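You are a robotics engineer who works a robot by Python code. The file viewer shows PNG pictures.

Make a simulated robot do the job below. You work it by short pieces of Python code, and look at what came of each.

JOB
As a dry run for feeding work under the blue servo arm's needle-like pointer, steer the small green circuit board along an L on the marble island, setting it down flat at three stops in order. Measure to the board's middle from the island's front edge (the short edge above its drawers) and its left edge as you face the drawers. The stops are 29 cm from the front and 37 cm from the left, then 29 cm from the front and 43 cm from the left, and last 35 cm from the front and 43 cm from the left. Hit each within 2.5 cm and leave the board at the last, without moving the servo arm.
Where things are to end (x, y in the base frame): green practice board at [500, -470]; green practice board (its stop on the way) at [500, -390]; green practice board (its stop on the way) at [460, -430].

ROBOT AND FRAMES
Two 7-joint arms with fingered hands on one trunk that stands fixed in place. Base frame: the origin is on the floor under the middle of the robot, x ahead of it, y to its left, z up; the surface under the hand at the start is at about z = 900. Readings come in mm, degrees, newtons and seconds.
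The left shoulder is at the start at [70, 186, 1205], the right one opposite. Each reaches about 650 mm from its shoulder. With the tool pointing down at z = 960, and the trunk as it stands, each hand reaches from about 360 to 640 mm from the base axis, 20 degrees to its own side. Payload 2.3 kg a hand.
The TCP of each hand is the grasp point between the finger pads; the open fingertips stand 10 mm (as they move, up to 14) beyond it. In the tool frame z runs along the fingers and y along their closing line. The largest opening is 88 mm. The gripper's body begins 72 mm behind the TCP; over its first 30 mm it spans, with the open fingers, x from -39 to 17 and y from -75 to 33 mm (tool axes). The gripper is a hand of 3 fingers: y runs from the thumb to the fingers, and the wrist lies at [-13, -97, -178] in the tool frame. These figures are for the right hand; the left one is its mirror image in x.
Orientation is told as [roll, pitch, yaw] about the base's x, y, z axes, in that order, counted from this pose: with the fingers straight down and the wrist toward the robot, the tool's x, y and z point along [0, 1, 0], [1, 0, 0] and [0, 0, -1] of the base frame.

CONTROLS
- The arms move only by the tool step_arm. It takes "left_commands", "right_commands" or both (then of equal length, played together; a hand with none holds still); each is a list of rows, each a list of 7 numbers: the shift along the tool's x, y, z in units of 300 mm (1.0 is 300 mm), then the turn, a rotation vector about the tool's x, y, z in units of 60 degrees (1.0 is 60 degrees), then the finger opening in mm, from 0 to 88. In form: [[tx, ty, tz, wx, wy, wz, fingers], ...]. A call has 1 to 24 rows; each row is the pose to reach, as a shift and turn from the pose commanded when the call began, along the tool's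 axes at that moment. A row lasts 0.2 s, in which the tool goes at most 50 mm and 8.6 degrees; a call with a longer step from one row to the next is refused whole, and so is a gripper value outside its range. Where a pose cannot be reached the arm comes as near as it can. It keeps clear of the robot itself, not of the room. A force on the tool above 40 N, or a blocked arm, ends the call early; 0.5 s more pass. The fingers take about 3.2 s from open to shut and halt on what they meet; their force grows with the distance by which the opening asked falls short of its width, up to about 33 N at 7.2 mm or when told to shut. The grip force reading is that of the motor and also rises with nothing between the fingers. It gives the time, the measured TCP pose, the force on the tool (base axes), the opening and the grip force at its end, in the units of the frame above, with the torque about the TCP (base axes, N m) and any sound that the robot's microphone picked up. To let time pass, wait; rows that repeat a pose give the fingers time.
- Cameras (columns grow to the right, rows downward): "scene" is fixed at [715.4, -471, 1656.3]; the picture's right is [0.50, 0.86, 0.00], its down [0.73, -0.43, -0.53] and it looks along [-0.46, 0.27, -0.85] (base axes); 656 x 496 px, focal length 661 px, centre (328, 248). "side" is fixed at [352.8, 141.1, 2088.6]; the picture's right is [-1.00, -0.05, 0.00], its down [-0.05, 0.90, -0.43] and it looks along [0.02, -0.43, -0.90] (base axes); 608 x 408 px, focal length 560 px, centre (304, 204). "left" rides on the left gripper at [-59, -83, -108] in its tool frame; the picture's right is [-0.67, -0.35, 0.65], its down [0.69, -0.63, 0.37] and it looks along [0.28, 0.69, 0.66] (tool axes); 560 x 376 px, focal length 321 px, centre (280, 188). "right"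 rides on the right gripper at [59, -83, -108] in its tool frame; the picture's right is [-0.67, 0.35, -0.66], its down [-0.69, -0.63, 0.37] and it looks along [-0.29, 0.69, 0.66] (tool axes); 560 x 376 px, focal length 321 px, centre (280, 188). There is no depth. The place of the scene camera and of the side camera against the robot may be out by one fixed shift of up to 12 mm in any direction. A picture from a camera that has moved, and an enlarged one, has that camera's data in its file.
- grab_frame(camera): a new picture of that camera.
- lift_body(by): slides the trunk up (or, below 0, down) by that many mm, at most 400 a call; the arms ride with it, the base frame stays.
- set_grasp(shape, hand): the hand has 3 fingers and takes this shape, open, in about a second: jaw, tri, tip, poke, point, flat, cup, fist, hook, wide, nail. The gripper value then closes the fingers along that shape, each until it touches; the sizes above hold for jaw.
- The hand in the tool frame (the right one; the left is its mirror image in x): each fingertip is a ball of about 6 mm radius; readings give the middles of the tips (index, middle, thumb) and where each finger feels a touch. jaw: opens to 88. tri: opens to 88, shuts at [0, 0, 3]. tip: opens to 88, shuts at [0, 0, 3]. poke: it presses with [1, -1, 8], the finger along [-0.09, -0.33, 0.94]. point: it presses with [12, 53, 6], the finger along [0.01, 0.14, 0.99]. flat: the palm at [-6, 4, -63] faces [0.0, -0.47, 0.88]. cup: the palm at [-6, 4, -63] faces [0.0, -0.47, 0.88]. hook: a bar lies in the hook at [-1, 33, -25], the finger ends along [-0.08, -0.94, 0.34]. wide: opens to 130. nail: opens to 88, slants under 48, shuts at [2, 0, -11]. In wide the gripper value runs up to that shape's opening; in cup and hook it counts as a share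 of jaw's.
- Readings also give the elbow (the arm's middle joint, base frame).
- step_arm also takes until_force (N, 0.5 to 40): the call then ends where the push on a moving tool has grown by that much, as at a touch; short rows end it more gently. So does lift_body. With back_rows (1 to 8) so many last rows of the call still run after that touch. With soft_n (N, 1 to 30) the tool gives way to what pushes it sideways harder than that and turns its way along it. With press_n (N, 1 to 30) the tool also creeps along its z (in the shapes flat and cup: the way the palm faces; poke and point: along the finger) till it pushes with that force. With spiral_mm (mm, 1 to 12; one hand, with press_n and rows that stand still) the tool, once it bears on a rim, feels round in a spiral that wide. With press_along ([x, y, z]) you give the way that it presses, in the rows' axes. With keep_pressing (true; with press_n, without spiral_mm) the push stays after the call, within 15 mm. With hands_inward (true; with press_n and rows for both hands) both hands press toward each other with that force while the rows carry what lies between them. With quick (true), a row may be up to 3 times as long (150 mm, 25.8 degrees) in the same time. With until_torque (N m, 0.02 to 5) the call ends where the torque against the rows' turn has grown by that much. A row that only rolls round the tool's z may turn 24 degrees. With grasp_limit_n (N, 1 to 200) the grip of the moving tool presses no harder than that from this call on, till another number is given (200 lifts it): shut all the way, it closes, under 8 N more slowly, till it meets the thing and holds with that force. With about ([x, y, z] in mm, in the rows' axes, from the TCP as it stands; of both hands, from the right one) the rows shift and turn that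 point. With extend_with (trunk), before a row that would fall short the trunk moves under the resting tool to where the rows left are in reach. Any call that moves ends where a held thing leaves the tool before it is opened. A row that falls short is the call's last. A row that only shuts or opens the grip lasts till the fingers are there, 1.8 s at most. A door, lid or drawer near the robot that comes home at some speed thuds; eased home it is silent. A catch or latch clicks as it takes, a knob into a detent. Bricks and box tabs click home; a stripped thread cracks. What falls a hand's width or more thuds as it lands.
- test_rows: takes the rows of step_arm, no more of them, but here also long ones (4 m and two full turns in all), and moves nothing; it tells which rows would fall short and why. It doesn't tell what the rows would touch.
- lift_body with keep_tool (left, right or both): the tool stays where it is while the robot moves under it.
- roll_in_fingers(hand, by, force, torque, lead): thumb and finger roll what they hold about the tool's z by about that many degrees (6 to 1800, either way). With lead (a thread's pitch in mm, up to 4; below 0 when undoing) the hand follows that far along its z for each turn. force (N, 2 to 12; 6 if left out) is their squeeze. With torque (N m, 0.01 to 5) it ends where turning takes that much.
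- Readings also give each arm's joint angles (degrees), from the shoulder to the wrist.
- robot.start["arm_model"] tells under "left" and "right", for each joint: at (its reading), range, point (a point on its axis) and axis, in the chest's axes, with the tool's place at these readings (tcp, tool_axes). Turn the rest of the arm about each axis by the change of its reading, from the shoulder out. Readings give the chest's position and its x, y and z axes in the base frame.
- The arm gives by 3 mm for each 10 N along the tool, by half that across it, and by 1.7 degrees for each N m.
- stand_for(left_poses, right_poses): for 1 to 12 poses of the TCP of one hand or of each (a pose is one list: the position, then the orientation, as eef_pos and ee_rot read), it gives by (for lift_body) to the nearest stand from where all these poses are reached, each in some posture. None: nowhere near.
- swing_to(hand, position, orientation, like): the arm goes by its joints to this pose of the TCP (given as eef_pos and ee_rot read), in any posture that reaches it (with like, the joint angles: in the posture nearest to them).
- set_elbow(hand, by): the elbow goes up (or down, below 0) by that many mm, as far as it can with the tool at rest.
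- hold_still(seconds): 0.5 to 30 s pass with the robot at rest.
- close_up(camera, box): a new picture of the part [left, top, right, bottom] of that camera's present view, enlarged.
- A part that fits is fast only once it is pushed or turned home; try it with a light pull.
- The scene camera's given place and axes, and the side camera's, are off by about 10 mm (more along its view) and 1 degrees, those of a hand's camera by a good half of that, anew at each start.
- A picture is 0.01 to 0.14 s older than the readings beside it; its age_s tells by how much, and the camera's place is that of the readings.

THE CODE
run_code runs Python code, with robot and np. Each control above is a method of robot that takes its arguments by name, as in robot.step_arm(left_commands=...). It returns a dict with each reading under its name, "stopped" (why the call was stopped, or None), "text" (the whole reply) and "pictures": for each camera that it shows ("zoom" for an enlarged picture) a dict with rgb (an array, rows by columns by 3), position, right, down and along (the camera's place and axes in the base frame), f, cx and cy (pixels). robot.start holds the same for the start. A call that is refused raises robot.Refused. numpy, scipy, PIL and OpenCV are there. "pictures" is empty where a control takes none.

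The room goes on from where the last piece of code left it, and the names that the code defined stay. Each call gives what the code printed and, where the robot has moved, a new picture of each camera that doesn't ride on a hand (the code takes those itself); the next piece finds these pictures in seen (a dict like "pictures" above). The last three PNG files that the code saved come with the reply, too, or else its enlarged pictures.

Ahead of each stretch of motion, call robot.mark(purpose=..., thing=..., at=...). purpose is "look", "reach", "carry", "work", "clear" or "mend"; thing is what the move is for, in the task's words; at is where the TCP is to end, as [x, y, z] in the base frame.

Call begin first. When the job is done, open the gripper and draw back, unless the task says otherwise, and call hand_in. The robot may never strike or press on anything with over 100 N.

Request:
begin()

```text
The code runs in /workdir/runs/start0.
time_s: 0.0
left_eef_pos: [322.6, -64.4, 1173.8]
left_ee_rot: [0.1, 0.0, 0.1]
left_ft_force: [-0.4, -0.5, -0.5]
left_torque: [-0.01, 0.03, 0.06]
left_grip_width: 87.6
left_grip_force: 0.2
left_shape: jaw
left_fingertips: [[-5.3, 48.5, 2.0], [8.8, 50.2, 3.7], [-0.1, -50.7, 0.8]]
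left_joint angles: [140.0, -0.7, 85.0, 100.4, 101.8, 82.7, -80.2]
left_elbow: [219.4, 159.2, 1376.0]
right_eef_pos: [309.1, -332.4, 1095.9]
right_ee_rot: [0.1, 0.1, 0.0]
right_ft_force: [-0.2, -0.1, 1.1]
right_torque: [-0.02, 0.03, -0.01]
right_grip_width: 87.7
right_grip_force: 0.0
right_shape: jaw
right_fingertips: [[5.0, 49.5, 2.6], [-8.7, 50.8, 2.8], [-0.1, -50.8, 1.1]]
right_joint angles: [158.6, -4.0, -57.7, 132.1, -97.8, 48.3, 64.1]
right_elbow: [166.0, -188.8, 1413.2]
trunk travel left (down, up): [-763.0, 77.0]
chest position: [5.0, -2.4, 1204.9]
chest axes: [[1.0, 0.0002, -0.0035], [-0.0002, 1.0, 0.0021], [0.0035, -0.0021, 1.0]]
at 0 s; pictures: scene, side
```

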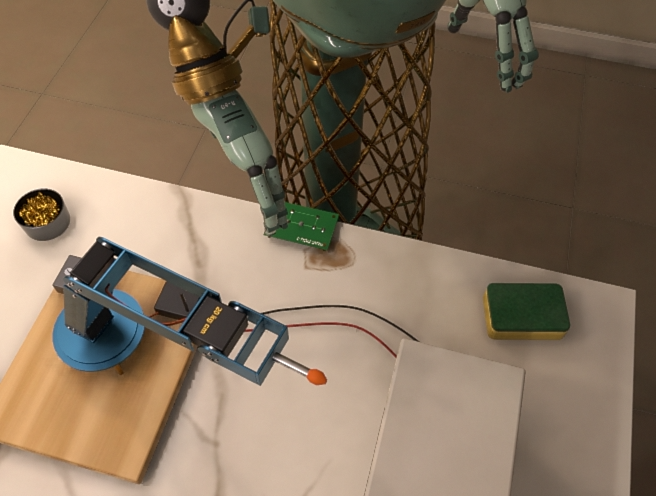

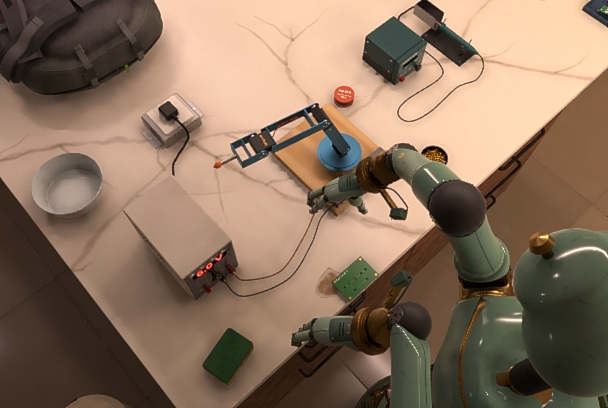

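```python
import numpy as np, cv2
from PIL import Image
print({k:(v if k not in('pictures','text','arm_model') else '...') for k,v in robot.start.items()})
P=robot.start['pictures']
for k,p in P.items():
    print(k,{a:b for a,b in p.items() if a!='rgb'})
    Image.fromarray(p['rgb']).resize((p['rgb'].shape[1]*2,p['rgb'].shape[0]*2),Image.LANCZOS).save(f'{k}0.png')
print(robot.start['arm_model'])
```

```text
{'stopped': None, 'text': '...', 'time_s': 0.0, 'left_eef_pos': [322.6, -64.4, 1173.8], 'left_ee_rot': [0.1, 0.0, 0.1], 'left_ft_force': [-0.4, -0.5, -0.5], 'left_torque': [-0.01, 0.03, 0.06], 'left_grip_width': 87.6, 'left_grip_force': 0.2, 'left_shape': 'jaw', 'left_fingertips': [[-5.3, 48.5, 2.0], [8.8, 50.2, 3.7], [-0.1, -50.7, 0.8]], 'left_joint angles': [140.0, -0.7, 85.0, 100.4, 101.8, 82.7, -80.2], 'left_elbow': [219.4, 159.2, 1376.0], 'right_eef_pos': [309.1, -332.4, 1095.9], 'right_ee_rot': [0.1, 0.1, 0.0], 'right_ft_force': [-0.2, -0.1, 1.1], 'right_torque': [-0.02, 0.03, -0.01], 'right_grip_width': 87.7, 'right_grip_force': 0.0, 'right_shape': 'jaw', 'right_fingertips': [[5.0, 49.5, 2.6], [-8.7, 50.8, 2.8], [-0.1, -50.8, 1.1]], 'right_joint angles': [158.6, -4.0, -57.7, 132.1, -97.8, 48.3, 64.1], 'right_elbow': [166.0, -188.8, 1413.2], 'trunk travel left (down, up)': [-763.0, 77.0], 'chest position': [5.0, -2.4, 1204.9], 'chest axes': [[1.0, 0.0002, -0.0035], [-0.0002, 1.0, 0.0021], [0.0035, -0.0021, 1.0]], 'pictures': '...', 'arm_model': '...'}
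scene {'position': array([ 715.4, -471. , 1656.3]), 'right': array([0.5028, 0.8644, 0.    ]), 'down': array([ 0.7327, -0.4262, -0.5306]), 'along': array([-0.4586,  0.2668, -0.8476]), 'f': 660.9, 'cx': 328.0, 'cy': 248.0, 'age_s': 0.014}
right {'position': array([ 228.1, -274.7, 1204.3]), 'right': array([ 0.3489, -0.6707,  0.6546]), 'down': array([-0.6295, -0.6851, -0.3665]), 'along': array([ 0.6943, -0.2841, -0.6611]), 'f': 321.2, 'cx': 280.0, 'cy': 188.0, 'age_s': 0.033}
left {'position': array([ 240.4, -124.3, 1281.8]), 'right': array([-0.3486, -0.6693, -0.6562]), 'down': array([-0.6289,  0.6861, -0.3658]), 'along': array([ 0.6951,  0.2851, -0.66  ]), 'f': 321.2, 'cx': 280.0, 'cy': 188.0, 'age_s': 0.025}
side {'position': array([ 352.8,  141.1, 2088.6]), 'right': array([-0.9986, -0.0523,  0.    ]), 'down': array([-0.0472,  0.9008, -0.4316]), 'along': array([ 0.0226, -0.431 , -0.9021]), 'f': 560.5, 'cx': 304.0, 'cy': 204.0, 'age_s': 0.026}
{'left': {'at': [139.95, -0.66, 85.01, 100.4, 101.75, 82.73, -80.2], 'range': [[-66.0, 170.0], [-23.0, 147.0], [-147.0, 147.0], [2.0, 144.0], [-164.0, 164.0], [-115.0, 115.0], [-172.0, 172.0]], 'point': [[65.8, 134.7, -0.3], [65.8, 188.4, -0.4], [109.8, 187.8, 52.3], [213.7, 163.2, 173.8], [224.6, 92.8, 177.4], [216.4, -47.7, 148.7], [249.8, -47.8, 104.9]], 'axis': [[0.0, -1.0, 0.0021], [-0.7678, 0.0013, 0.6407], [-0.6407, 0.0099, -0.7677], [0.7655, 0.0856, -0.6377], [0.0572, 0.9781, 0.2], [0.7834, -0.1682, 0.5984], [-0.6067, 0.0024, 0.7949]], 'slides': [False, False, False, False, False, False, False], 'tcp': [314.4, -60.9, -28.5], 'tool_axes': [[-0.0002, 1.0, -0.0031], [1.0, 0.0002, 0.0061], [0.0061, -0.0031, -1.0]]}, 'right': {'at': [158.65, -3.99, -57.68, 132.07, -97.78, 48.29, 64.13], 'range': [[-66.0, 170.0], [-23.0, 147.0], [-147.0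, 147.0], [2.0, 144.0], [-164.0, 164.0], [-115.0, 115.0], [-172.0, 172.0]], 'point': [[65.8, -129.7, 0.2], [65.8, -183.4, 0.3], [90.5, -178.5, 64.2], [160.1, -186.5, 210.0], [184.1, -243.8, 174.9], [204.9, -340.6, 70.8], [238.2, -340.8, 27.1]], 'axis': [[0.0, -1.0, 0.0021], [0.9326, -0.0008, -0.3608], [0.3599, 0.0715, 0.9302], [0.7748, 0.5326, -0.3407], [0.1447, -0.6739, -0.7245], [0.7147, -0.4351, 0.5475], [0.6071, -0.0027, -0.7946]], 'slides': [False, False, False, False, False, False, False], 'tcp': [302.9, -328.5, -106.4], 'tool_axes': [[0.0006, 1.0, -0.003], [1.0, -0.0006, 0.0066], [0.0066, -0.003, -1.0]]}}
at 0 s; pictures: right0.png, left0.png, side0.png
```

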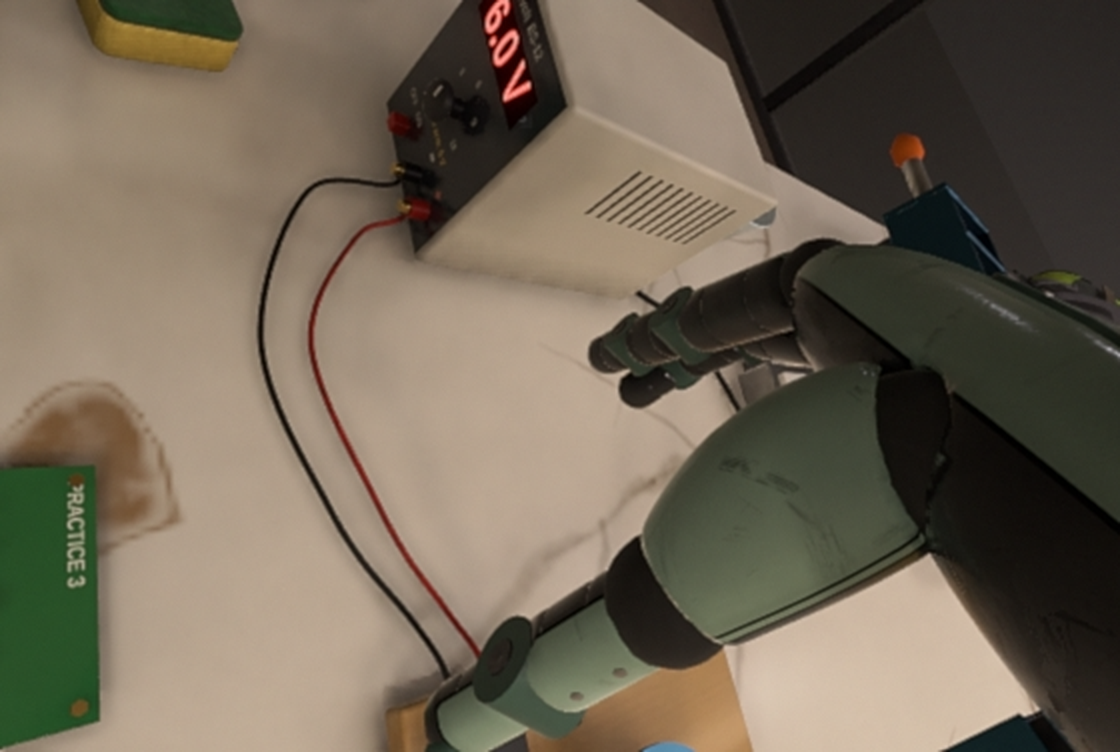

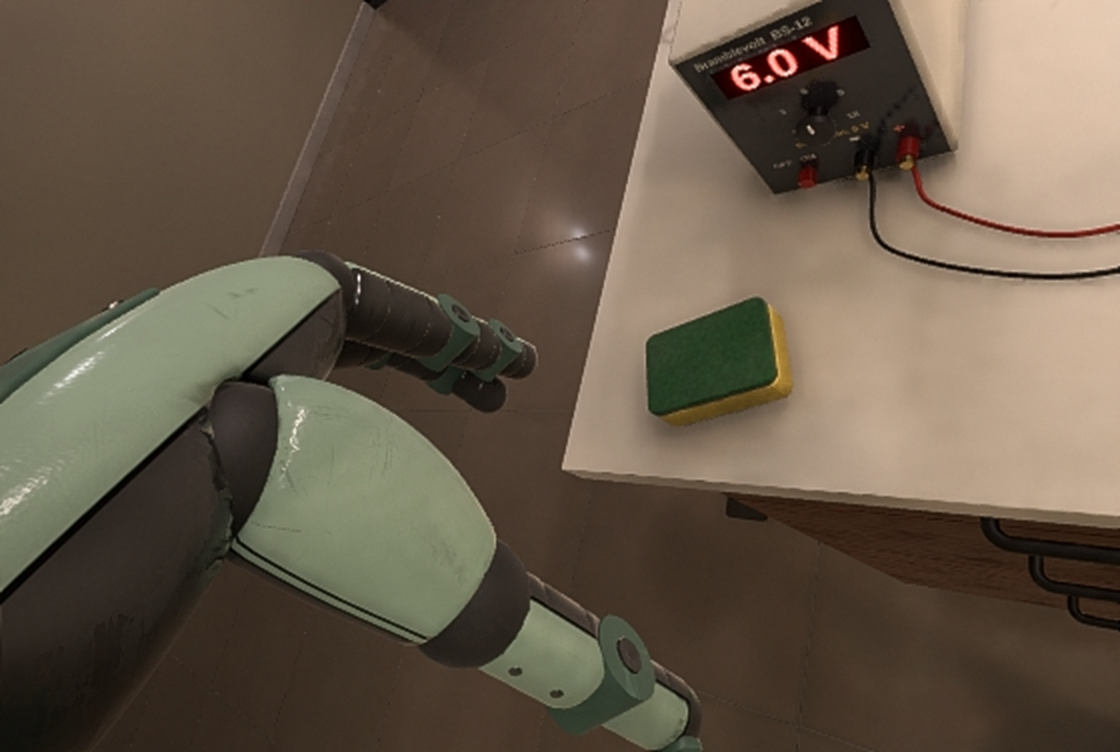

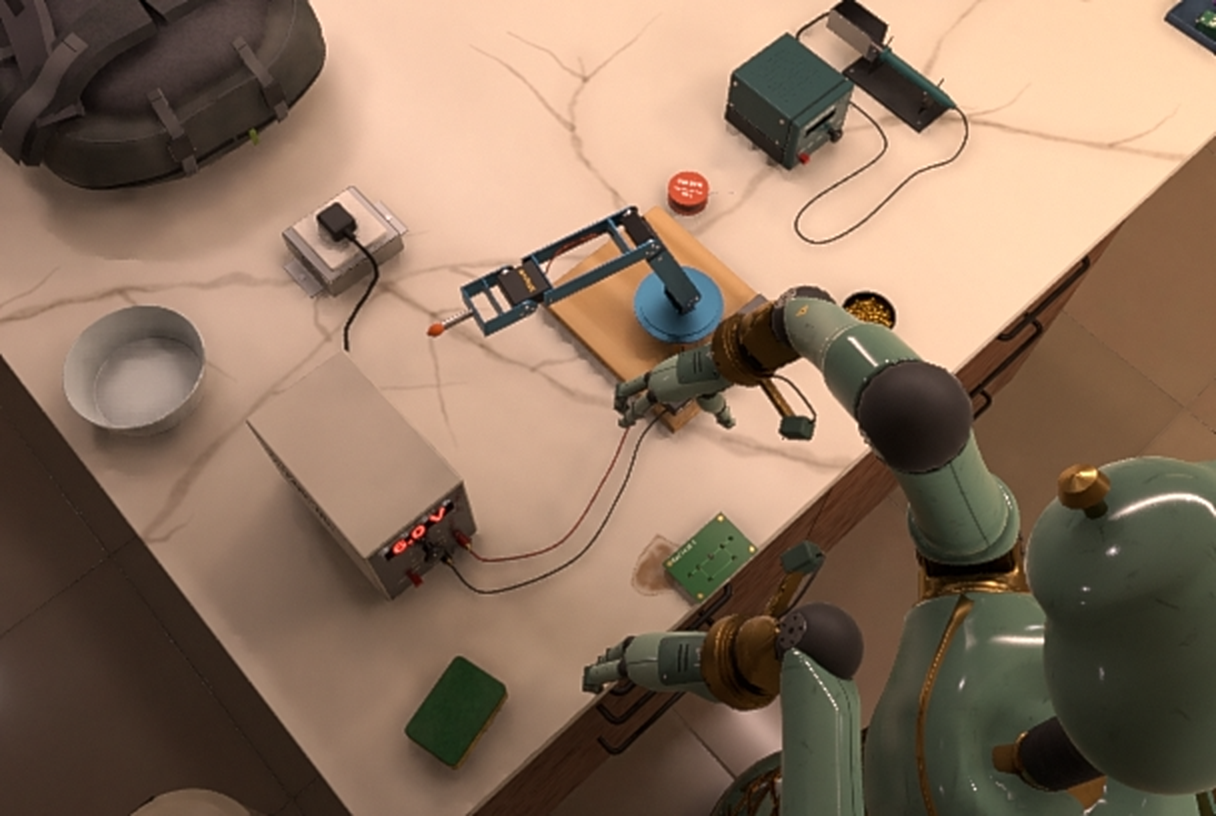

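```python
Z={}
def zoom(cam,box,name):
    r=robot.close_up(camera=cam,box=box); p=r['pictures']['zoom']; Z[name]=p
    Image.fromarray(p['rgb']).save(name+'.png'); print(name,p['rgb'].shape,{a:b for a,b in p.items() if a!='rgb'}); return p
zoom('scene',[255,180,375,280],'zs1')
zoom('side',[310,240,400,315],'zd1')
zoom('right',[0,170,180,376],'zr1')
```

```text
zs1 (496, 656, 3) {'position': array([ 715.4, -471. , 1656.3]), 'right': array([0.5028, 0.8644, 0.    ]), 'down': array([ 0.7327, -0.4262, -0.5306]), 'along': array([-0.4586,  0.2668, -0.8476]), 'f': 3278.3, 'cx': 392.5, 'cy': 337.3, 'age_s': 0.014}
zd1 (408, 608, 3) {'position': array([ 352.8,  141.1, 2088.6]), 'right': array([-0.9986, -0.0523,  0.    ]), 'down': array([-0.0472,  0.9008, -0.4316]), 'along': array([ 0.0226, -0.431 , -0.9021]), 'f': 3049.0, 'cx': 26.6, 'cy': -195.8, 'age_s': 0.026}
zr1 (376, 560, 3) {'position': array([ 228.1, -274.7, 1204.3]), 'right': array([ 0.3489, -0.6707,  0.6546]), 'down': array([-0.6295, -0.6851, -0.3665]), 'along': array([ 0.6943, -0.2841, -0.6611]), 'f': 586.2, 'cx': 511.1, 'cy': 32.9, 'age_s': 0.033}
at 0 s; pictures: zs1.png, zd1.png, zr1.png
```

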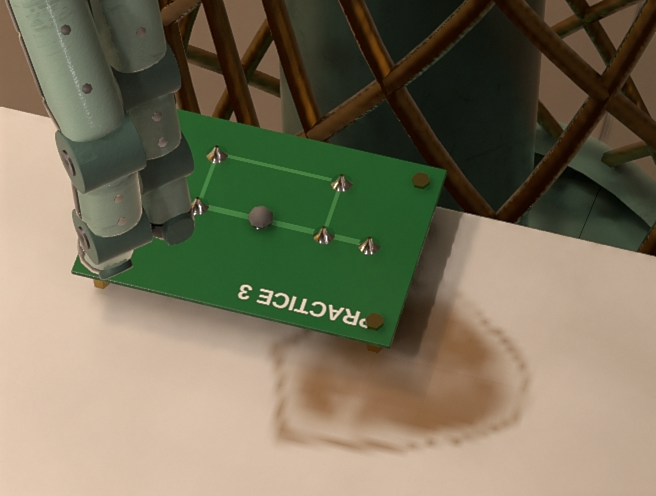

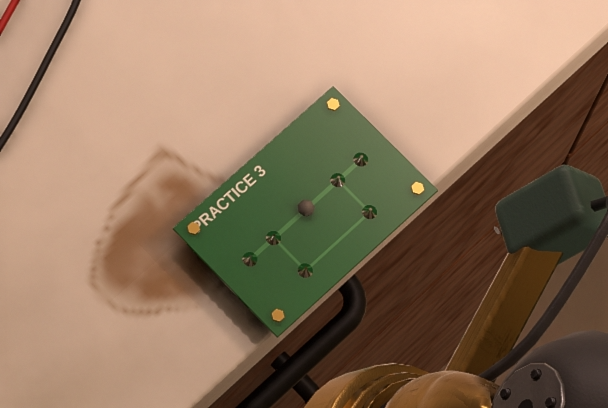

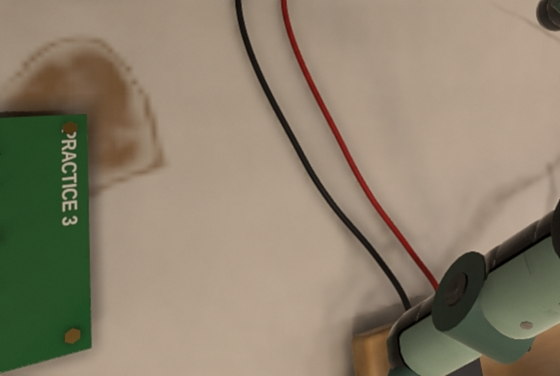

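```python
def ray(p,u,v):
    d=np.array(p['along'])+np.array(p['right'])*(u-p['cx'])/p['f']+np.array(p['down'])*(v-p['cy'])/p['f']
    return np.array(p['position'],float),d/np.linalg.norm(d)
def onz(p,u,v,z):
    o,d=ray(p,u,v); return o+d*(z-o[2])/d[2]
def tri(*obs):
    A=np.zeros((3,3));b=np.zeros(3);R=[]
    for p,u,v in obs:
        o,d=ray(p,u,v);M=np.eye(3)-np.outer(d,d);A+=M;b+=M@o;R.append((o,M))
    x=np.linalg.solve(A,b);return x.round(1),[round(float(np.linalg.norm(M@(x-o))),1) for o,M in R]
def proj(p,X):
    d=np.array(X,float)-p['position'];z=d@p['along']
    return np.array([p['cx']+p['f']*(d@p['right'])/z,p['cy']+p['f']*(d@p['down'])/z])
np.set_printoptions(suppress=True,precision=1,linewidth=150)
s,d,r=Z['zs1'],Z['zd1'],Z['zr1']
print('screw P',tri((s,374,321),(d,194,228)),tri((s,374,321),(d,194,228),(r,70,128)))
print('screw front-left',tri((s,421,180),(d,278,315)))
print('corner P',tri((s,391,344),(d,173,229)),tri((s,391,344),(d,173,229),(r,86,114)))
print('corner FL',tri((s,447,170),(d,277,337)))
print('corner BR',tri((s,72,271),(d,334,86)),tri((s,72,271),(d,334,86),(r,91,348)))
print('blob',tri((s,260,216),(d,305,207)))
for nm,uv in dict(P=(173,229),BR=(334,86),FR=(438,190),FL=(277,337)).items(): print(nm,onz(d,*uv,912))
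S,D,L,Rr=P['scene'],P['side'],P['left'],P['right']
print('corner island',tri((S,636,290),(L,281,234)),onz(S,636,290,900),onz(L,281,234,900))
print('front edge scene',[onz(S,*uv,900) for uv in [(0,145),(200,191),(420,240),(636,290)]])
print('left edge scene',[onz(S,*uv,900) for uv in [(636,290),(632,495)]])
print('front edge side',[onz(D,*uv,900) for uv in [(236,407),(430,230),(607,68)]])
print('left edge side',[onz(D,*uv,900) for uv in [(176,407),(0,178)]])
print('pointer',tri((S,317,377),(D,217.5,164.5),(Rr,454,75)))
Image.fromarray(S['rgb']).resize((1312,992),Image.LANCZOS).save('scene0.png')
zoom('scene',[120,260,440,496],'zs2')
zoom('side',[190,90,390,310],'zd2')
```

```text
screw P (array([ 304.9, -237.4,  909.7]), [0.5, 0.5]) (array([ 306.3, -241.3,  910.2]), [3.4, 4.2, 7.1])
screw front-left (array([ 270.9, -203.1,  909.4]), [0.1, 0.1])
corner P (array([ 313.2, -236.9,  909. ]), [0.6, 0.6]) (array([ 314.5, -240.8,  909.4]), [3.5, 4.3, 7.3])
corner FL (array([ 270.9, -194.6,  908.1]), [0.2, 0.2])
corner BR (array([ 249.5, -300.7,  910.1]), [0.1, 0.1]) (array([ 250.7, -304.7,  912.3]), [3.4, 4.7, 7.8])
blob (array([ 260.6, -248. ,  911.5]), [0.5, 0.5])
P [ 313.8 -235.5  912. ]
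BR [ 249.8 -299.8  912. ]
FR [ 207.5 -257.5  912. ]
FL [ 271.4 -193.4  912. ]
corner island (array([563. ,  79.6, 900.5]), [0.4, 0.4]) [562.9  80.4 900. ] [563.2  79.5 900. ]
front edge scene [array([ -97.7, -565.7,  900. ]), array([ 131.4, -342.6,  900. ]), array([ 358. , -118.3,  900. ]), array([562.9,  80.4, 900. ])]
left edge scene [array([562.9,  80.4, 900. ]), array([ 749. , -105.7,  900. ])]
front edge side [array([495. ,  30.6, 900. ]), array([  89.8, -375.7,  900. ]), array([-401.1, -869.3,  900. ])]
left edge side [array([615.1,  36.9, 900. ]), array([1116. , -457.8,  900. ])]
pointer (array([ 544.2, -384.5, 1153.1]), [2.9, 3.7, 6.2])
zs2 (496, 656, 3) {'position': array([ 715.4, -471. , 1656.3]), 'right': array([0.5, 0.9, 0. ]), 'down': array([ 0.7, -0.4, -0.5]), 'along': array([-0.5,  0.3, -0.8]), 'f': 1354.9, 'cx': 426.4, 'cy': -12.4, 'age_s': 0.014}
zd2 (408, 608, 3) {'position': array([ 352.8,  141.1, 2088.6]), 'right': array([-1. , -0.1,  0. ]), 'down': array([-0. ,  0.9, -0.4]), 'along': array([ 0. , -0.4, -0.9]), 'f': 1039.4, 'cx': 330.0, 'cy': 211.4, 'age_s': 0.026}
at 0 s; pictures: scene0.png, zs2.png, zd2.png
```

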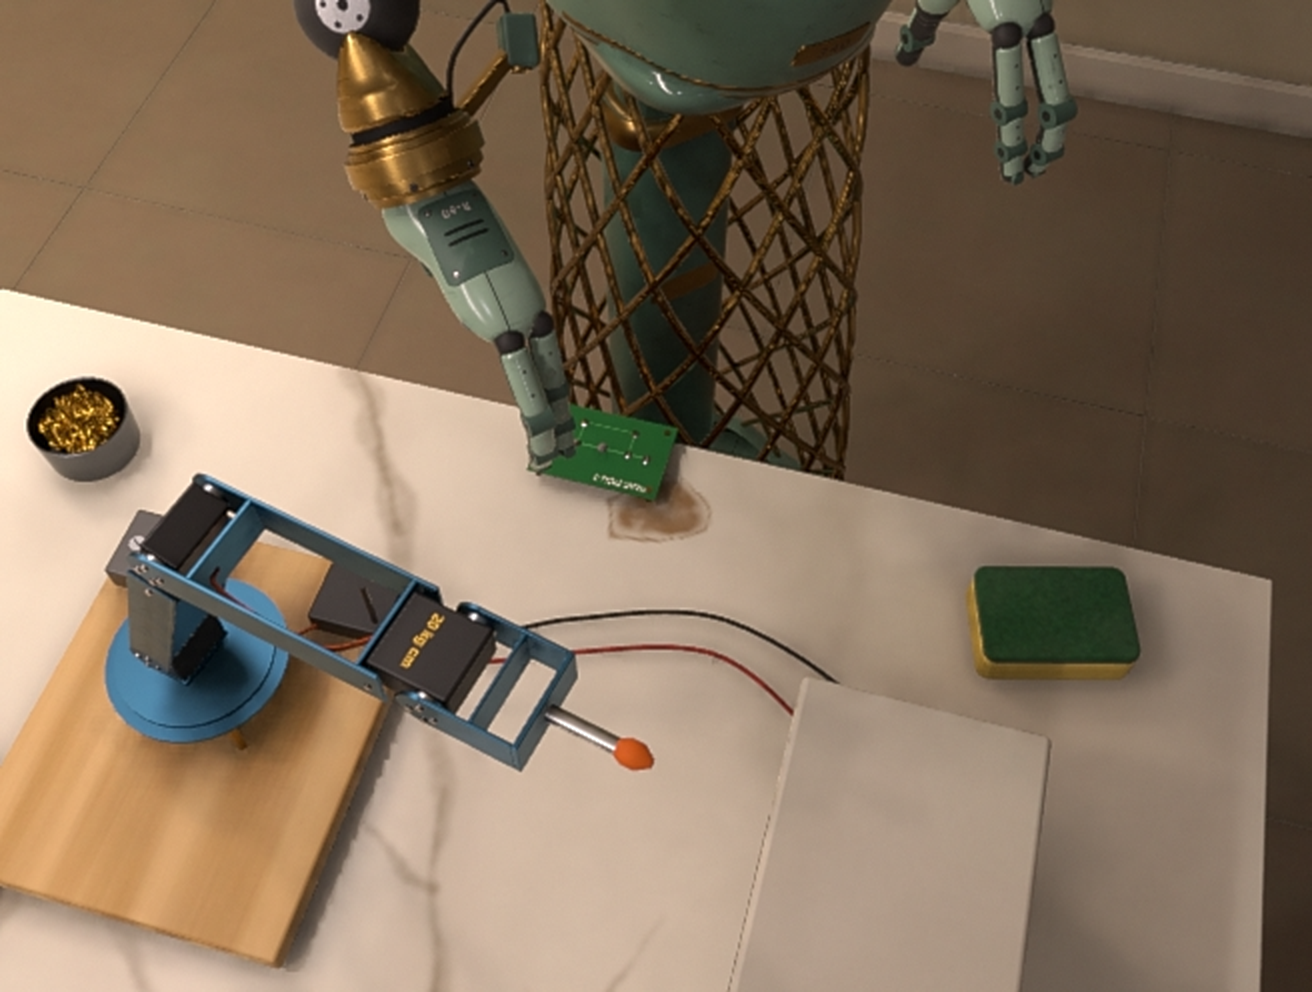

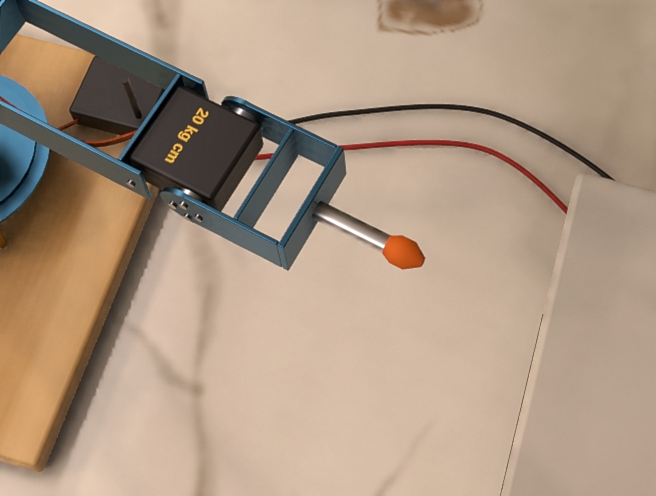

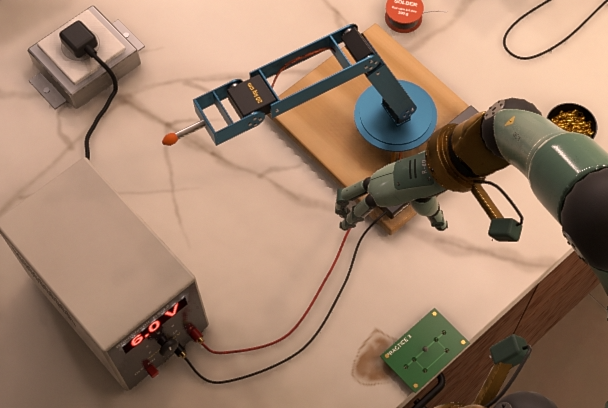

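```python
zoom('scene',[170,280,340,400],'zs3')
zoom('side',[205,110,305,180],'zd3')
zoom('scene',[40,225,240,385],'zs4')
```

```text
zs3 (496, 656, 3) {'position': array([ 715.4, -471. , 1656.3]), 'right': array([0.5, 0.9, 0. ]), 'down': array([ 0.7, -0.4, -0.5]), 'along': array([-0.5,  0.3, -0.8]), 'f': 2550.4, 'cx': 609.7, 'cy': -107.0, 'age_s': 0.014}
zd3 (408, 608, 3) {'position': array([ 352.8,  141.1, 2088.6]), 'right': array([-1. , -0.1,  0. ]), 'down': array([-0. ,  0.9, -0.4]), 'along': array([ 0. , -0.4, -0.9]), 'f': 3266.8, 'cx': 589.6, 'cy': 547.9, 'age_s': 0.026}
zs4 (496, 656, 3) {'position': array([ 715.4, -471. , 1656.3]), 'right': array([0.5, 0.9, 0. ]), 'down': array([ 0.7, -0.4, -0.5]), 'along': array([-0.5,  0.3, -0.8]), 'f': 2048.9, 'cx': 910.8, 'cy': 71.3, 'age_s': 0.014}
at 0 s; pictures: zs3.png, zd3.png, zs4.png
```

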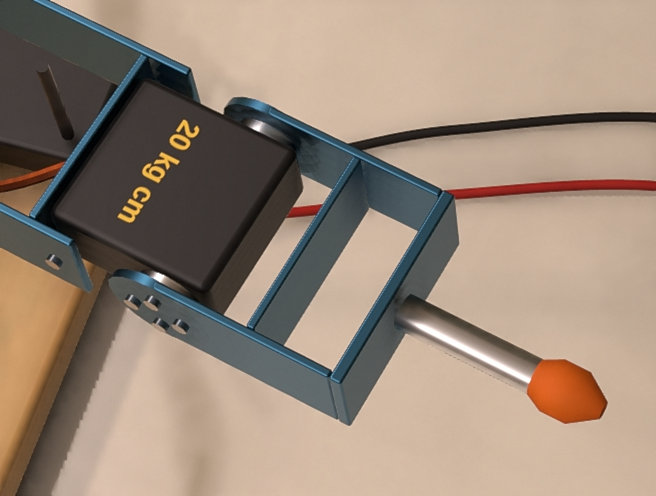

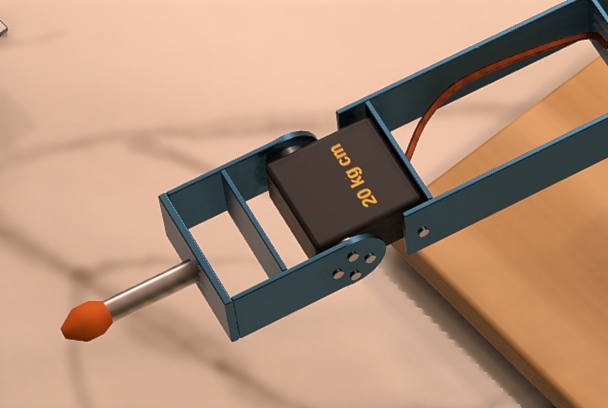

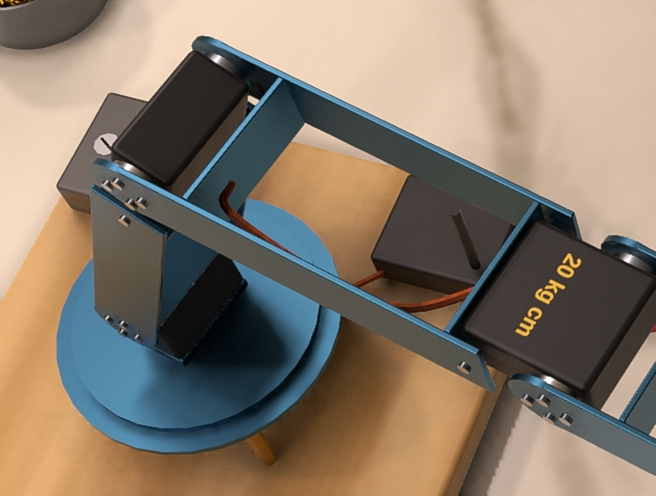

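```python
zoom('side',[265,90,395,200],'zd4')
zoom('side',[295,130,500,270],'zd5')
zoom('scene',[120,0,340,245],'zs5')
```

```text
zd4 (408, 608, 3) {'position': array([ 352.8,  141.1, 2088.6]), 'right': array([-1. , -0.1,  0. ]), 'down': array([-0. ,  0.9, -0.4]), 'along': array([ 0. , -0.4, -0.9]), 'f': 2078.9, 'cx': 207.6, 'cy': 422.8, 'age_s': 0.026}
zd5 (408, 608, 3) {'position': array([ 352.8,  141.1, 2088.6]), 'right': array([-1. , -0.1,  0. ]), 'down': array([-0. ,  0.9, -0.4]), 'along': array([ 0. , -0.4, -0.9]), 'f': 1633.4, 'cx': 31.5, 'cy': 215.7, 'age_s': 0.026}
zs5 (496, 656, 3) {'position': array([ 715.4, -471. , 1656.3]), 'right': array([0.5, 0.9, 0. ]), 'down': array([ 0.7, -0.4, -0.5]), 'along': array([-0.5,  0.3, -0.8]), 'f': 1338.1, 'cx': 526.4, 'cy': 502.1, 'age_s': 0.014}
at 0 s; pictures: zd4.png, zd5.png, zs5.png
```

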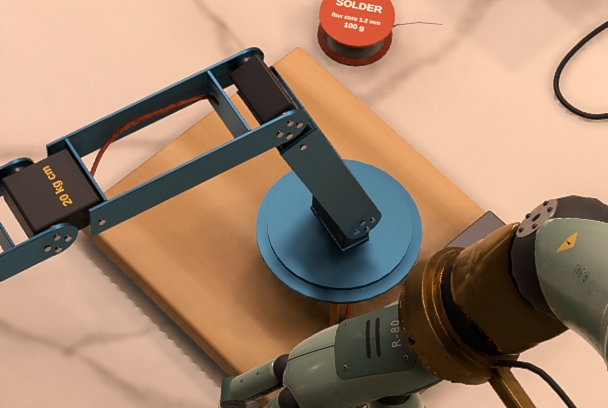

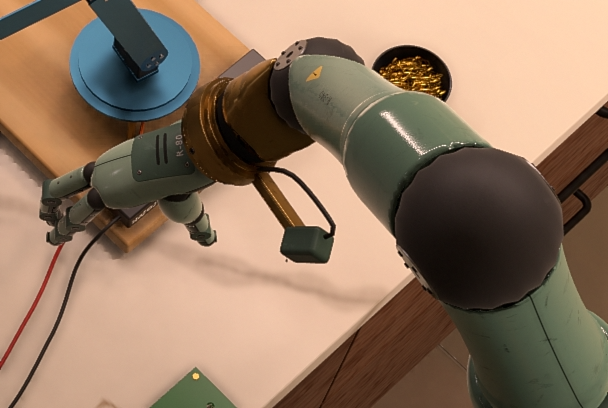

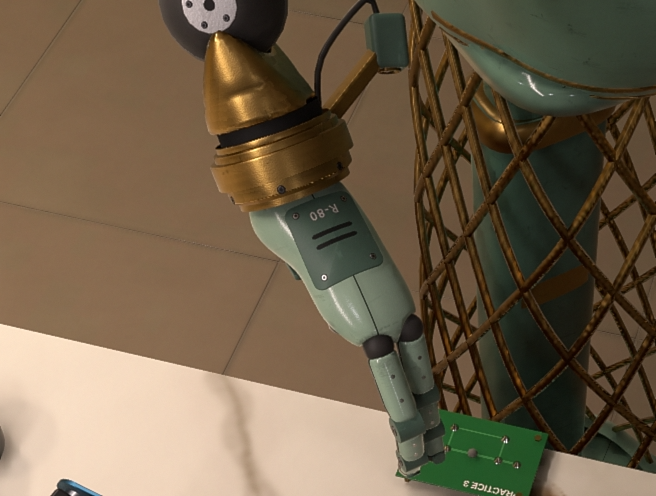

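```python
C0=np.array([563.,80.,900.]); eu=np.array([-1,-1,0])/2**.5; ev=np.array([1,-1,0])/2**.5
def isl(X): X=np.array(X)-C0; return np.array([X@eu,X@ev,X[2]])
def T(nm,*o):
    x,e=tri(*o); print(nm,x,e,'isl',isl(x)); return x
s3,d3,s4,d4=Z['zs3'],Z['zd3'],Z['zs4'],Z['zd4']
T('tip',(s3,606,405),(d3,61,331))
T('end top front',(s3,453,193),(d3,232,302))
T('end bot front',(s3,459,243),(d3,236,341))
T('end top back',(s3,340,382),(d3,160,196))
T('link2 end top front',(s3,190,68),(d3,404,213))
T('link2 end top back',(s3,72,243),(d3,337,109))
T('elbow crossplate front',(s4,282,79),(d4,250,131))
T('elbow crossplate back',(s4,185,198),(d4,209,71))
T('wood back-left',(S,140,482),(d4,76,228))
print('wood',[isl(onz(D,*uv,915)) for uv in [(338,215),(270,150),(328,104)]])
T('psu top front right',(S,402,339),(D,231,240),(Rr,288,55))
T('psu top front left',(S,524,369),(D,182,281))
print('psu top back right',isl(onz(D,171,175,1050)), 'bottom front right',isl(onz(Rr,211,130,900)))
T('wrist',(Z['zs5'],225,-5),(Z['zd5'],320,85))
T('cam',(Z['zs5'],390,42),(Z['zd5'],307,243))
T('tip mid',(s,112,270),(Z['zd5'],49,215))
for X in ([500,-390,900],[460,-430,900],[500,-470,900]): print(isl(X),proj(S,X),proj(D,X))
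print('red wire',[isl(onz(D,u/2,v/2,902)) for u,v in [(470,553),(500,561),(550,548),(590,503),(625,432)]])
print('red wire scene',[isl(onz(S,u/2,v/2,902)) for u,v in [(790,710),(750,672),(700,648),(640,647),(580,652)]])
print('red wire right',[isl(onz(Rr,u/2,v/2,902)) for u,v in [(370,228),(312,330),(340,440),(400,540),(475,650)]])
print('board', isl([260.6,-247.6,909]))
```

```text
tip [ 552.2 -375.6 1154.4] [1.2, 1.2] isl [329.8 314.5 254.4]
end top front [ 497.  -382.8 1164.3] [0.3, 0.3] isl [373.9 280.6 264.3]
end bot front [ 497.7 -382.6 1139.2] [0.2, 0.2] isl [373.3 280.9 239.2]
end top back [ 523.9 -422.1 1165. ] [0.8, 0.8] isl [382.7 327.4 265. ]
link2 end top front [ 443.3 -418.2 1166.5] [0.0, 0.0] isl [436.9 267.6 266.5]
link2 end top back [ 468.7 -457.2 1167. ] [0.0, 0.0] isl [446.5 313.2 267. ]
elbow crossplate front [ 362.7 -471.2 1165.5] [0.3, 0.3] isl [531.4 248.1 265.5]
elbow crossplate back [ 386.2 -507.7 1166.4] [0.2, 0.2] isl [540.6 290.6 266.4]
wood back-left [ 473.1 -561.4  912.6] [4.3, 4.3] isl [517.1 390.   12.6]
wood [array([520.5, 152.3,  15. ]), array([517.1, 389. ,  15. ]), array([714.6, 393.7,  15. ])]
psu top front right [ 519.3 -273.  1053.7] [1.8, 5.9, 7.0] isl [280.5 218.7 153.7]
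psu top front left [ 604.1 -181.4 1044.5] [2.6, 2.6] isl [155.8 213.9 144.5]
psu top back right [275.1 415.2 150. ] bottom front right [278.  233.2   0. ]
wrist [ 214.3 -335.4 1277.4] [2.7, 2.7] isl [540.3  47.2 377.4]
cam [ 215.5 -260.6 1222.9] [3.2, 3.2] isl [486.6  -4.9 322.9]
tip mid [ 366.5 -335.5 1092.3] [0.7, 0.7] isl [432.7 154.9 192.3]
[376.9 287.8   0. ] [294.8 429.4] [252.8 215.9]
[433.5 287.8   0. ] [248.1 417. ] [271.2 201.2]
[433.5 344.4   0. ] [232.1 465. ] [255.8 185.4]
red wire [array([253.1, 200.1,   2. ]), array([271.9, 170.8,   2. ]), array([322.6, 145.3,   2. ]), array([390.7, 155.4,   2. ]), array([479.3, 193.9,   2. ])]
red wire scene [array([283.9, 169.2,   2. ]), array([313.1, 150.7,   2. ]), array([347. , 142.7,   2. ]), array([383.6, 151.7,   2. ]), array([419.1, 164.6,   2. ])]
red wire right [array([263.3, 198.3,   2. ]), array([336.2, 153.9,   2. ]), array([397.3, 161.2,   2. ]), array([451.6, 186.1,   2. ]), array([513.1, 219.1,   2. ])]
board [445.5  17.8   9. ]
at 0 s; pictures: none, as the robot has not moved
```

```python
pick=[262,-255,910,0,0,-45]; st=[[501,-388,910,0,0,-45],[459,-430,910,0,0,-45],[501,-472,910,0,0,-45]]
for nm,ps in dict(pick=[pick],s1=st[:1],s2=st[1:2],s3=st[2:],stops=st,all=[pick]+st,p12=[pick]+st[:2]).items():
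    try: print(nm,robot.stand_for(right_poses=ps)['text'])
    except Exception as e: print(nm,'ERR',e)
zoom('scene',[262,200,352,268],'zs6')
zoom('side',[325,250,393,305],'zd6')
zoom('right',[200,130,400,376],'zr2')
```

```text
pick by: -300.0
s1 by: -100.0
s2 by: -100.0
s3 by: -100.0
stops by: -100.0
all by: None
p12 by: None
zs6 (496, 656, 3) {'position': array([ 715.4, -471. , 1656.3]), 'right': array([0.5, 0.9, 0. ]), 'down': array([ 0.7, -0.4, -0.5]), 'along': array([-0.5,  0.3, -0.8]), 'f': 4817.5, 'cx': 481.1, 'cy': 350.0, 'age_s': 0.014}
zd6 (408, 608, 3) {'position': array([ 352.8,  141.1, 2088.6]), 'right': array([-1. , -0.1,  0. ]), 'down': array([-0. ,  0.9, -0.4]), 'along': array([ 0. , -0.4, -0.9]), 'f': 4157.8, 'cx': -104.0, 'cy': -341.2, 'age_s': 0.026}
zr2 (376, 560, 3) {'position': array([ 228.1, -274.7, 1204.3]), 'right': array([ 0.3, -0.7,  0.7]), 'down': array([-0.6, -0.7, -0.4]), 'along': array([ 0.7, -0.3, -0.7]), 'f': 490.9, 'cx': 249.4, 'cy': 88.7, 'age_s': 0.033}
at 0 s; pictures: scene, side, zs6.png, zd6.png, zr2.png
```

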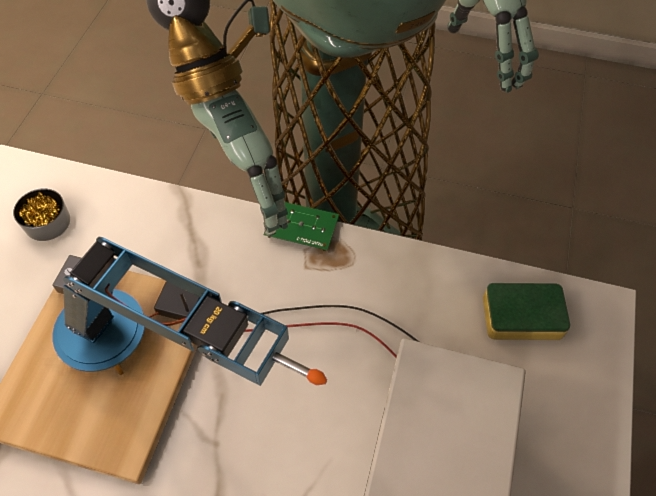

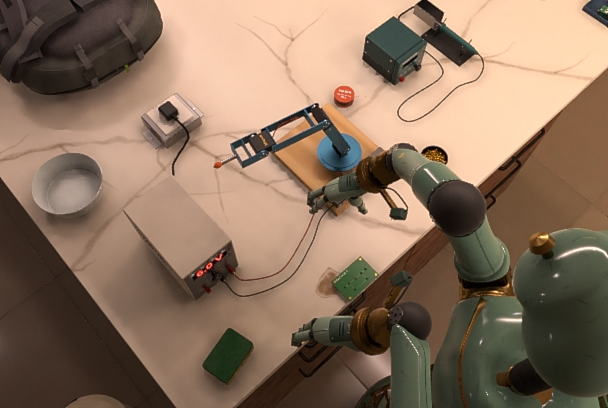

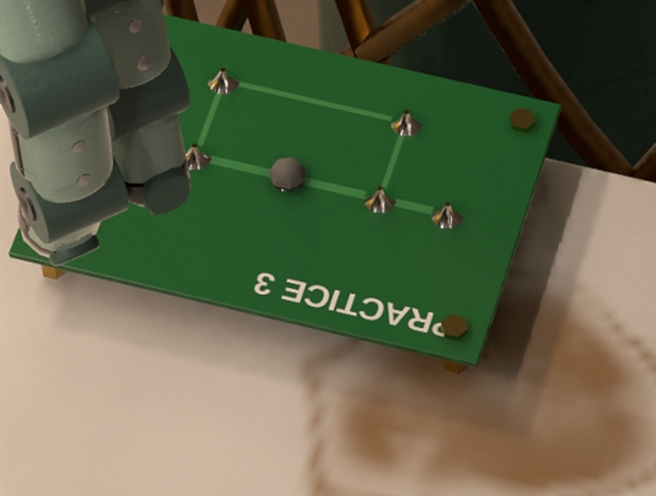

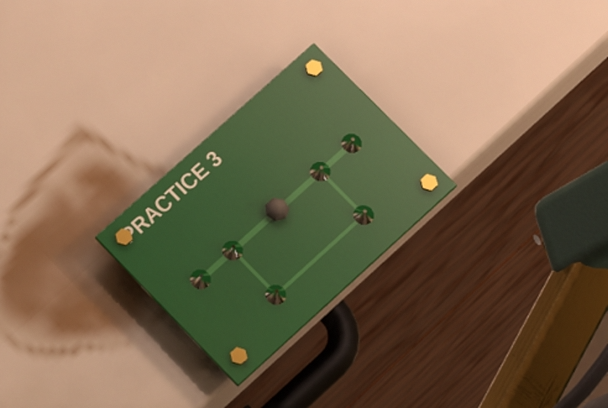

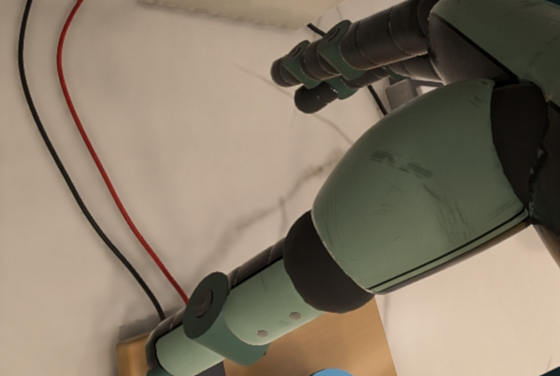

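```python
from scipy.spatial.transform import Rotation as Rot
from scipy.optimize import least_squares
R0=np.array([[0,1,0],[1,0,0],[0,0,-1.]]).T
def Rof(rpy): return Rot.from_euler('xyz',rpy,degrees=True).as_matrix()@R0
def rpy_of(R): return Rot.from_matrix(R@R0.T).as_euler('xyz',degrees=True)
cur=dict(p=np.array(robot.start['right_eef_pos']),R=Rof(robot.start['right_ee_rot']))
def row(p,R,g,p0=None,Rb=None):
    p0=cur['p'] if p0 is None else p0; Rb=cur['R'] if Rb is None else Rb
    t=Rb.T@(np.array(p,float)-p0)/300; w=np.degrees(Rot.from_matrix(Rb.T@R).as_rotvec())/60
    return [*map(float,t),*map(float,w),float(g)]
def test(*poses):
    r=robot.test_rows(right_commands=[row(p[:3],Rof(p[3:]),80) for p in poses]); return r['text']
print(test([262,-255,1000,0,0,-45],[262,-255,970,0,0,-45],[262,-255,940,0,0,-45],pick))
print(test([262,-255,1000,0,0,45],[262,-255,910,0,0,45]))
print(test([400,-330,960,0,0,-45],*st))
AM=robot.start['arm_model']['right']
def fk(q,AM=AM):
    Rr_=np.eye(3);t=np.zeros(3);pts=[]
    for i in range(7):
        a=np.array(AM['axis'][i]);a=a/np.linalg.norm(a);p=np.array(AM['point'][i])
        pts.append(Rr_@p+t)
        Ri=Rot.from_rotvec(a*np.radians(q[i]-AM['at'][i])).as_matrix()
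        t=Rr_@(p-Ri@p)+t;Rr_=Rr_@Ri
    return Rr_@np.array(AM['tcp'])+t,Rr_@np.array(AM['tool_axes']).T,np.array(pts)
for e in (2,10,20,40,60,90,120,132,140,144):
    q=list(AM['at']);q[3]=e;_,_,pts=fk(q);print(e,np.linalg.norm(pts[5]-pts[1]))
```

```text
right hand would fall short: row 1, 2, 3, 4 (row 1: joint 4 at its end (1 is at the shoulder); short by 97.0 mm and 33.0 degrees; the last pose is in reach with the trunk moved by 50.0 mm; with extend_with the robot looks for a place from which the rows are in reach)
right fingertips at the last pose, as now bent (base frame): [[301.0, -286.0, 908.0], [292.0, -296.0, 907.0], [227.0, -219.0, 908.0]]
every row is in reach
right fingertips at the last pose, as now bent (base frame): [[294.0, -217.0, 908.0], [304.0, -226.0, 907.0], [227.0, -290.0, 909.0]]
right hand would fall short: row 1 (row 1: the arm would meet the other arm; short by 34.0 mm and 10.0 degrees; another posture of the arm reaches the last pose; with extend_with the robot looks for a place from which the rows are in reach)
right fingertips at the last pose, as now bent (base frame): [[540.0, -503.0, 909.0], [530.0, -514.0, 908.0], [466.0, -436.0, 909.0]]
2 440.71191812579576
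10 442.32134675890273
20 441.30757602881096
40 429.2535504423382
60 404.1801432738259
90 343.93948611543266
120 260.3672036498791
132 221.66239930549833
140 194.51503336380384
144 180.59157972782708
at 0 s; pictures: scene, side
```

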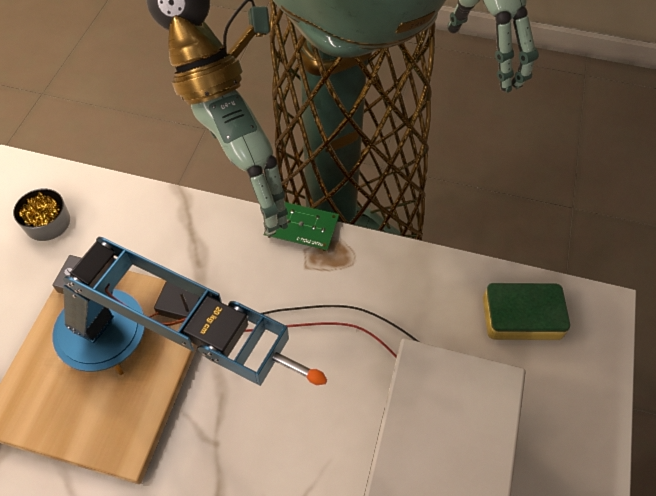

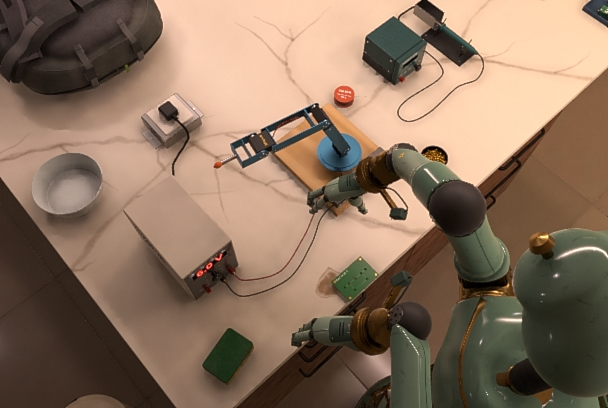

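```python
def testdz(dz,*poses):
    return robot.test_rows(right_commands=[row(np.array(p[:3])-[0,0,dz if len(p)==6 else p[6]],Rof(p[3:6]),80) for p in poses])
for dz in (50,60,70):
    r=testdz(dz,[300,-310,1010,0,0,-25],[275,-272,950,0,0,-42],[263,-256,932,0,0,-45],pick,[270,-262,935,0,0,-45],[330,-300,945,0,0,-45],[380,-325,945,0,0,-45],
       [380,-325,945,0,0,-45,0],[380,-325,945,0,0,-45,-50],[380,-325,945,0,0,-45,-100],[450,-360,940,0,0,-45,-100],*[s_+[-100] for s_ in st])
    print(dz,r['text'])
print(r.keys())
zoom('side',[115,165,265,310],'zd7')
zoom('scene',[350,320,550,496],'zs7')
zoom('left',[320,0,520,130],'zl7')
```

```text
50 right hand would fall short: row 1, 2, 3, 4, 5 (row 1: joint 4 at its end (1 is at the shoulder); short by 35.0 mm and 6.0 degrees; another posture of the arm reaches the last pose; with extend_with the robot looks for a place from which the rows are in reach)
right fingertips at the last pose, as now bent (base frame): [[539.0, -503.0, 1009.0], [530.0, -513.0, 1008.0], [466.0, -436.0, 1009.0]]
60 every row is in reach
right fingertips at the last pose, as now bent (base frame): [[539.0, -503.0, 1009.0], [530.0, -513.0, 1008.0], [466.0, -436.0, 1009.0]]
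70 every row is in reach
right fingertips at the last pose, as now bent (base frame): [[539.0, -503.0, 1009.0], [530.0, -513.0, 1008.0], [466.0, -436.0, 1009.0]]
dict_keys(['stopped', 'text', 'every row is in reach', 'right fingertips at the last pose, as now bent (base frame)', 'pictures'])
zd7 (408, 608, 3) {'position': array([ 352.8,  141.1, 2088.6]), 'right': array([-1. , -0.1,  0. ]), 'down': array([-0. ,  0.9, -0.4]), 'along': array([ 0. , -0.4, -0.9]), 'f': 1577.1, 'cx': 624.8, 'cy': 109.7, 'age_s': 0.026}
zs7 (496, 656, 3) {'position': array([ 715.4, -471. , 1656.3]), 'right': array([0.5, 0.9, 0. ]), 'down': array([ 0.7, -0.4, -0.5]), 'along': array([-0.5,  0.3, -0.8]), 'f': 1862.6, 'cx': -15.8, 'cy': -202.9, 'age_s': 0.014}
zl7 (376, 560, 3) {'position': array([ 240.4, -124.3, 1281.8]), 'right': array([-0.3, -0.7, -0.7]), 'down': array([-0.6,  0.7, -0.4]), 'along': array([ 0.7,  0.3, -0.7]), 'f': 899.3, 'cx': -112.0, 'cy': 526.4, 'age_s': 0.025}
at 0 s; pictures: scene, side, zd7.png, zs7.png, zl7.png
```

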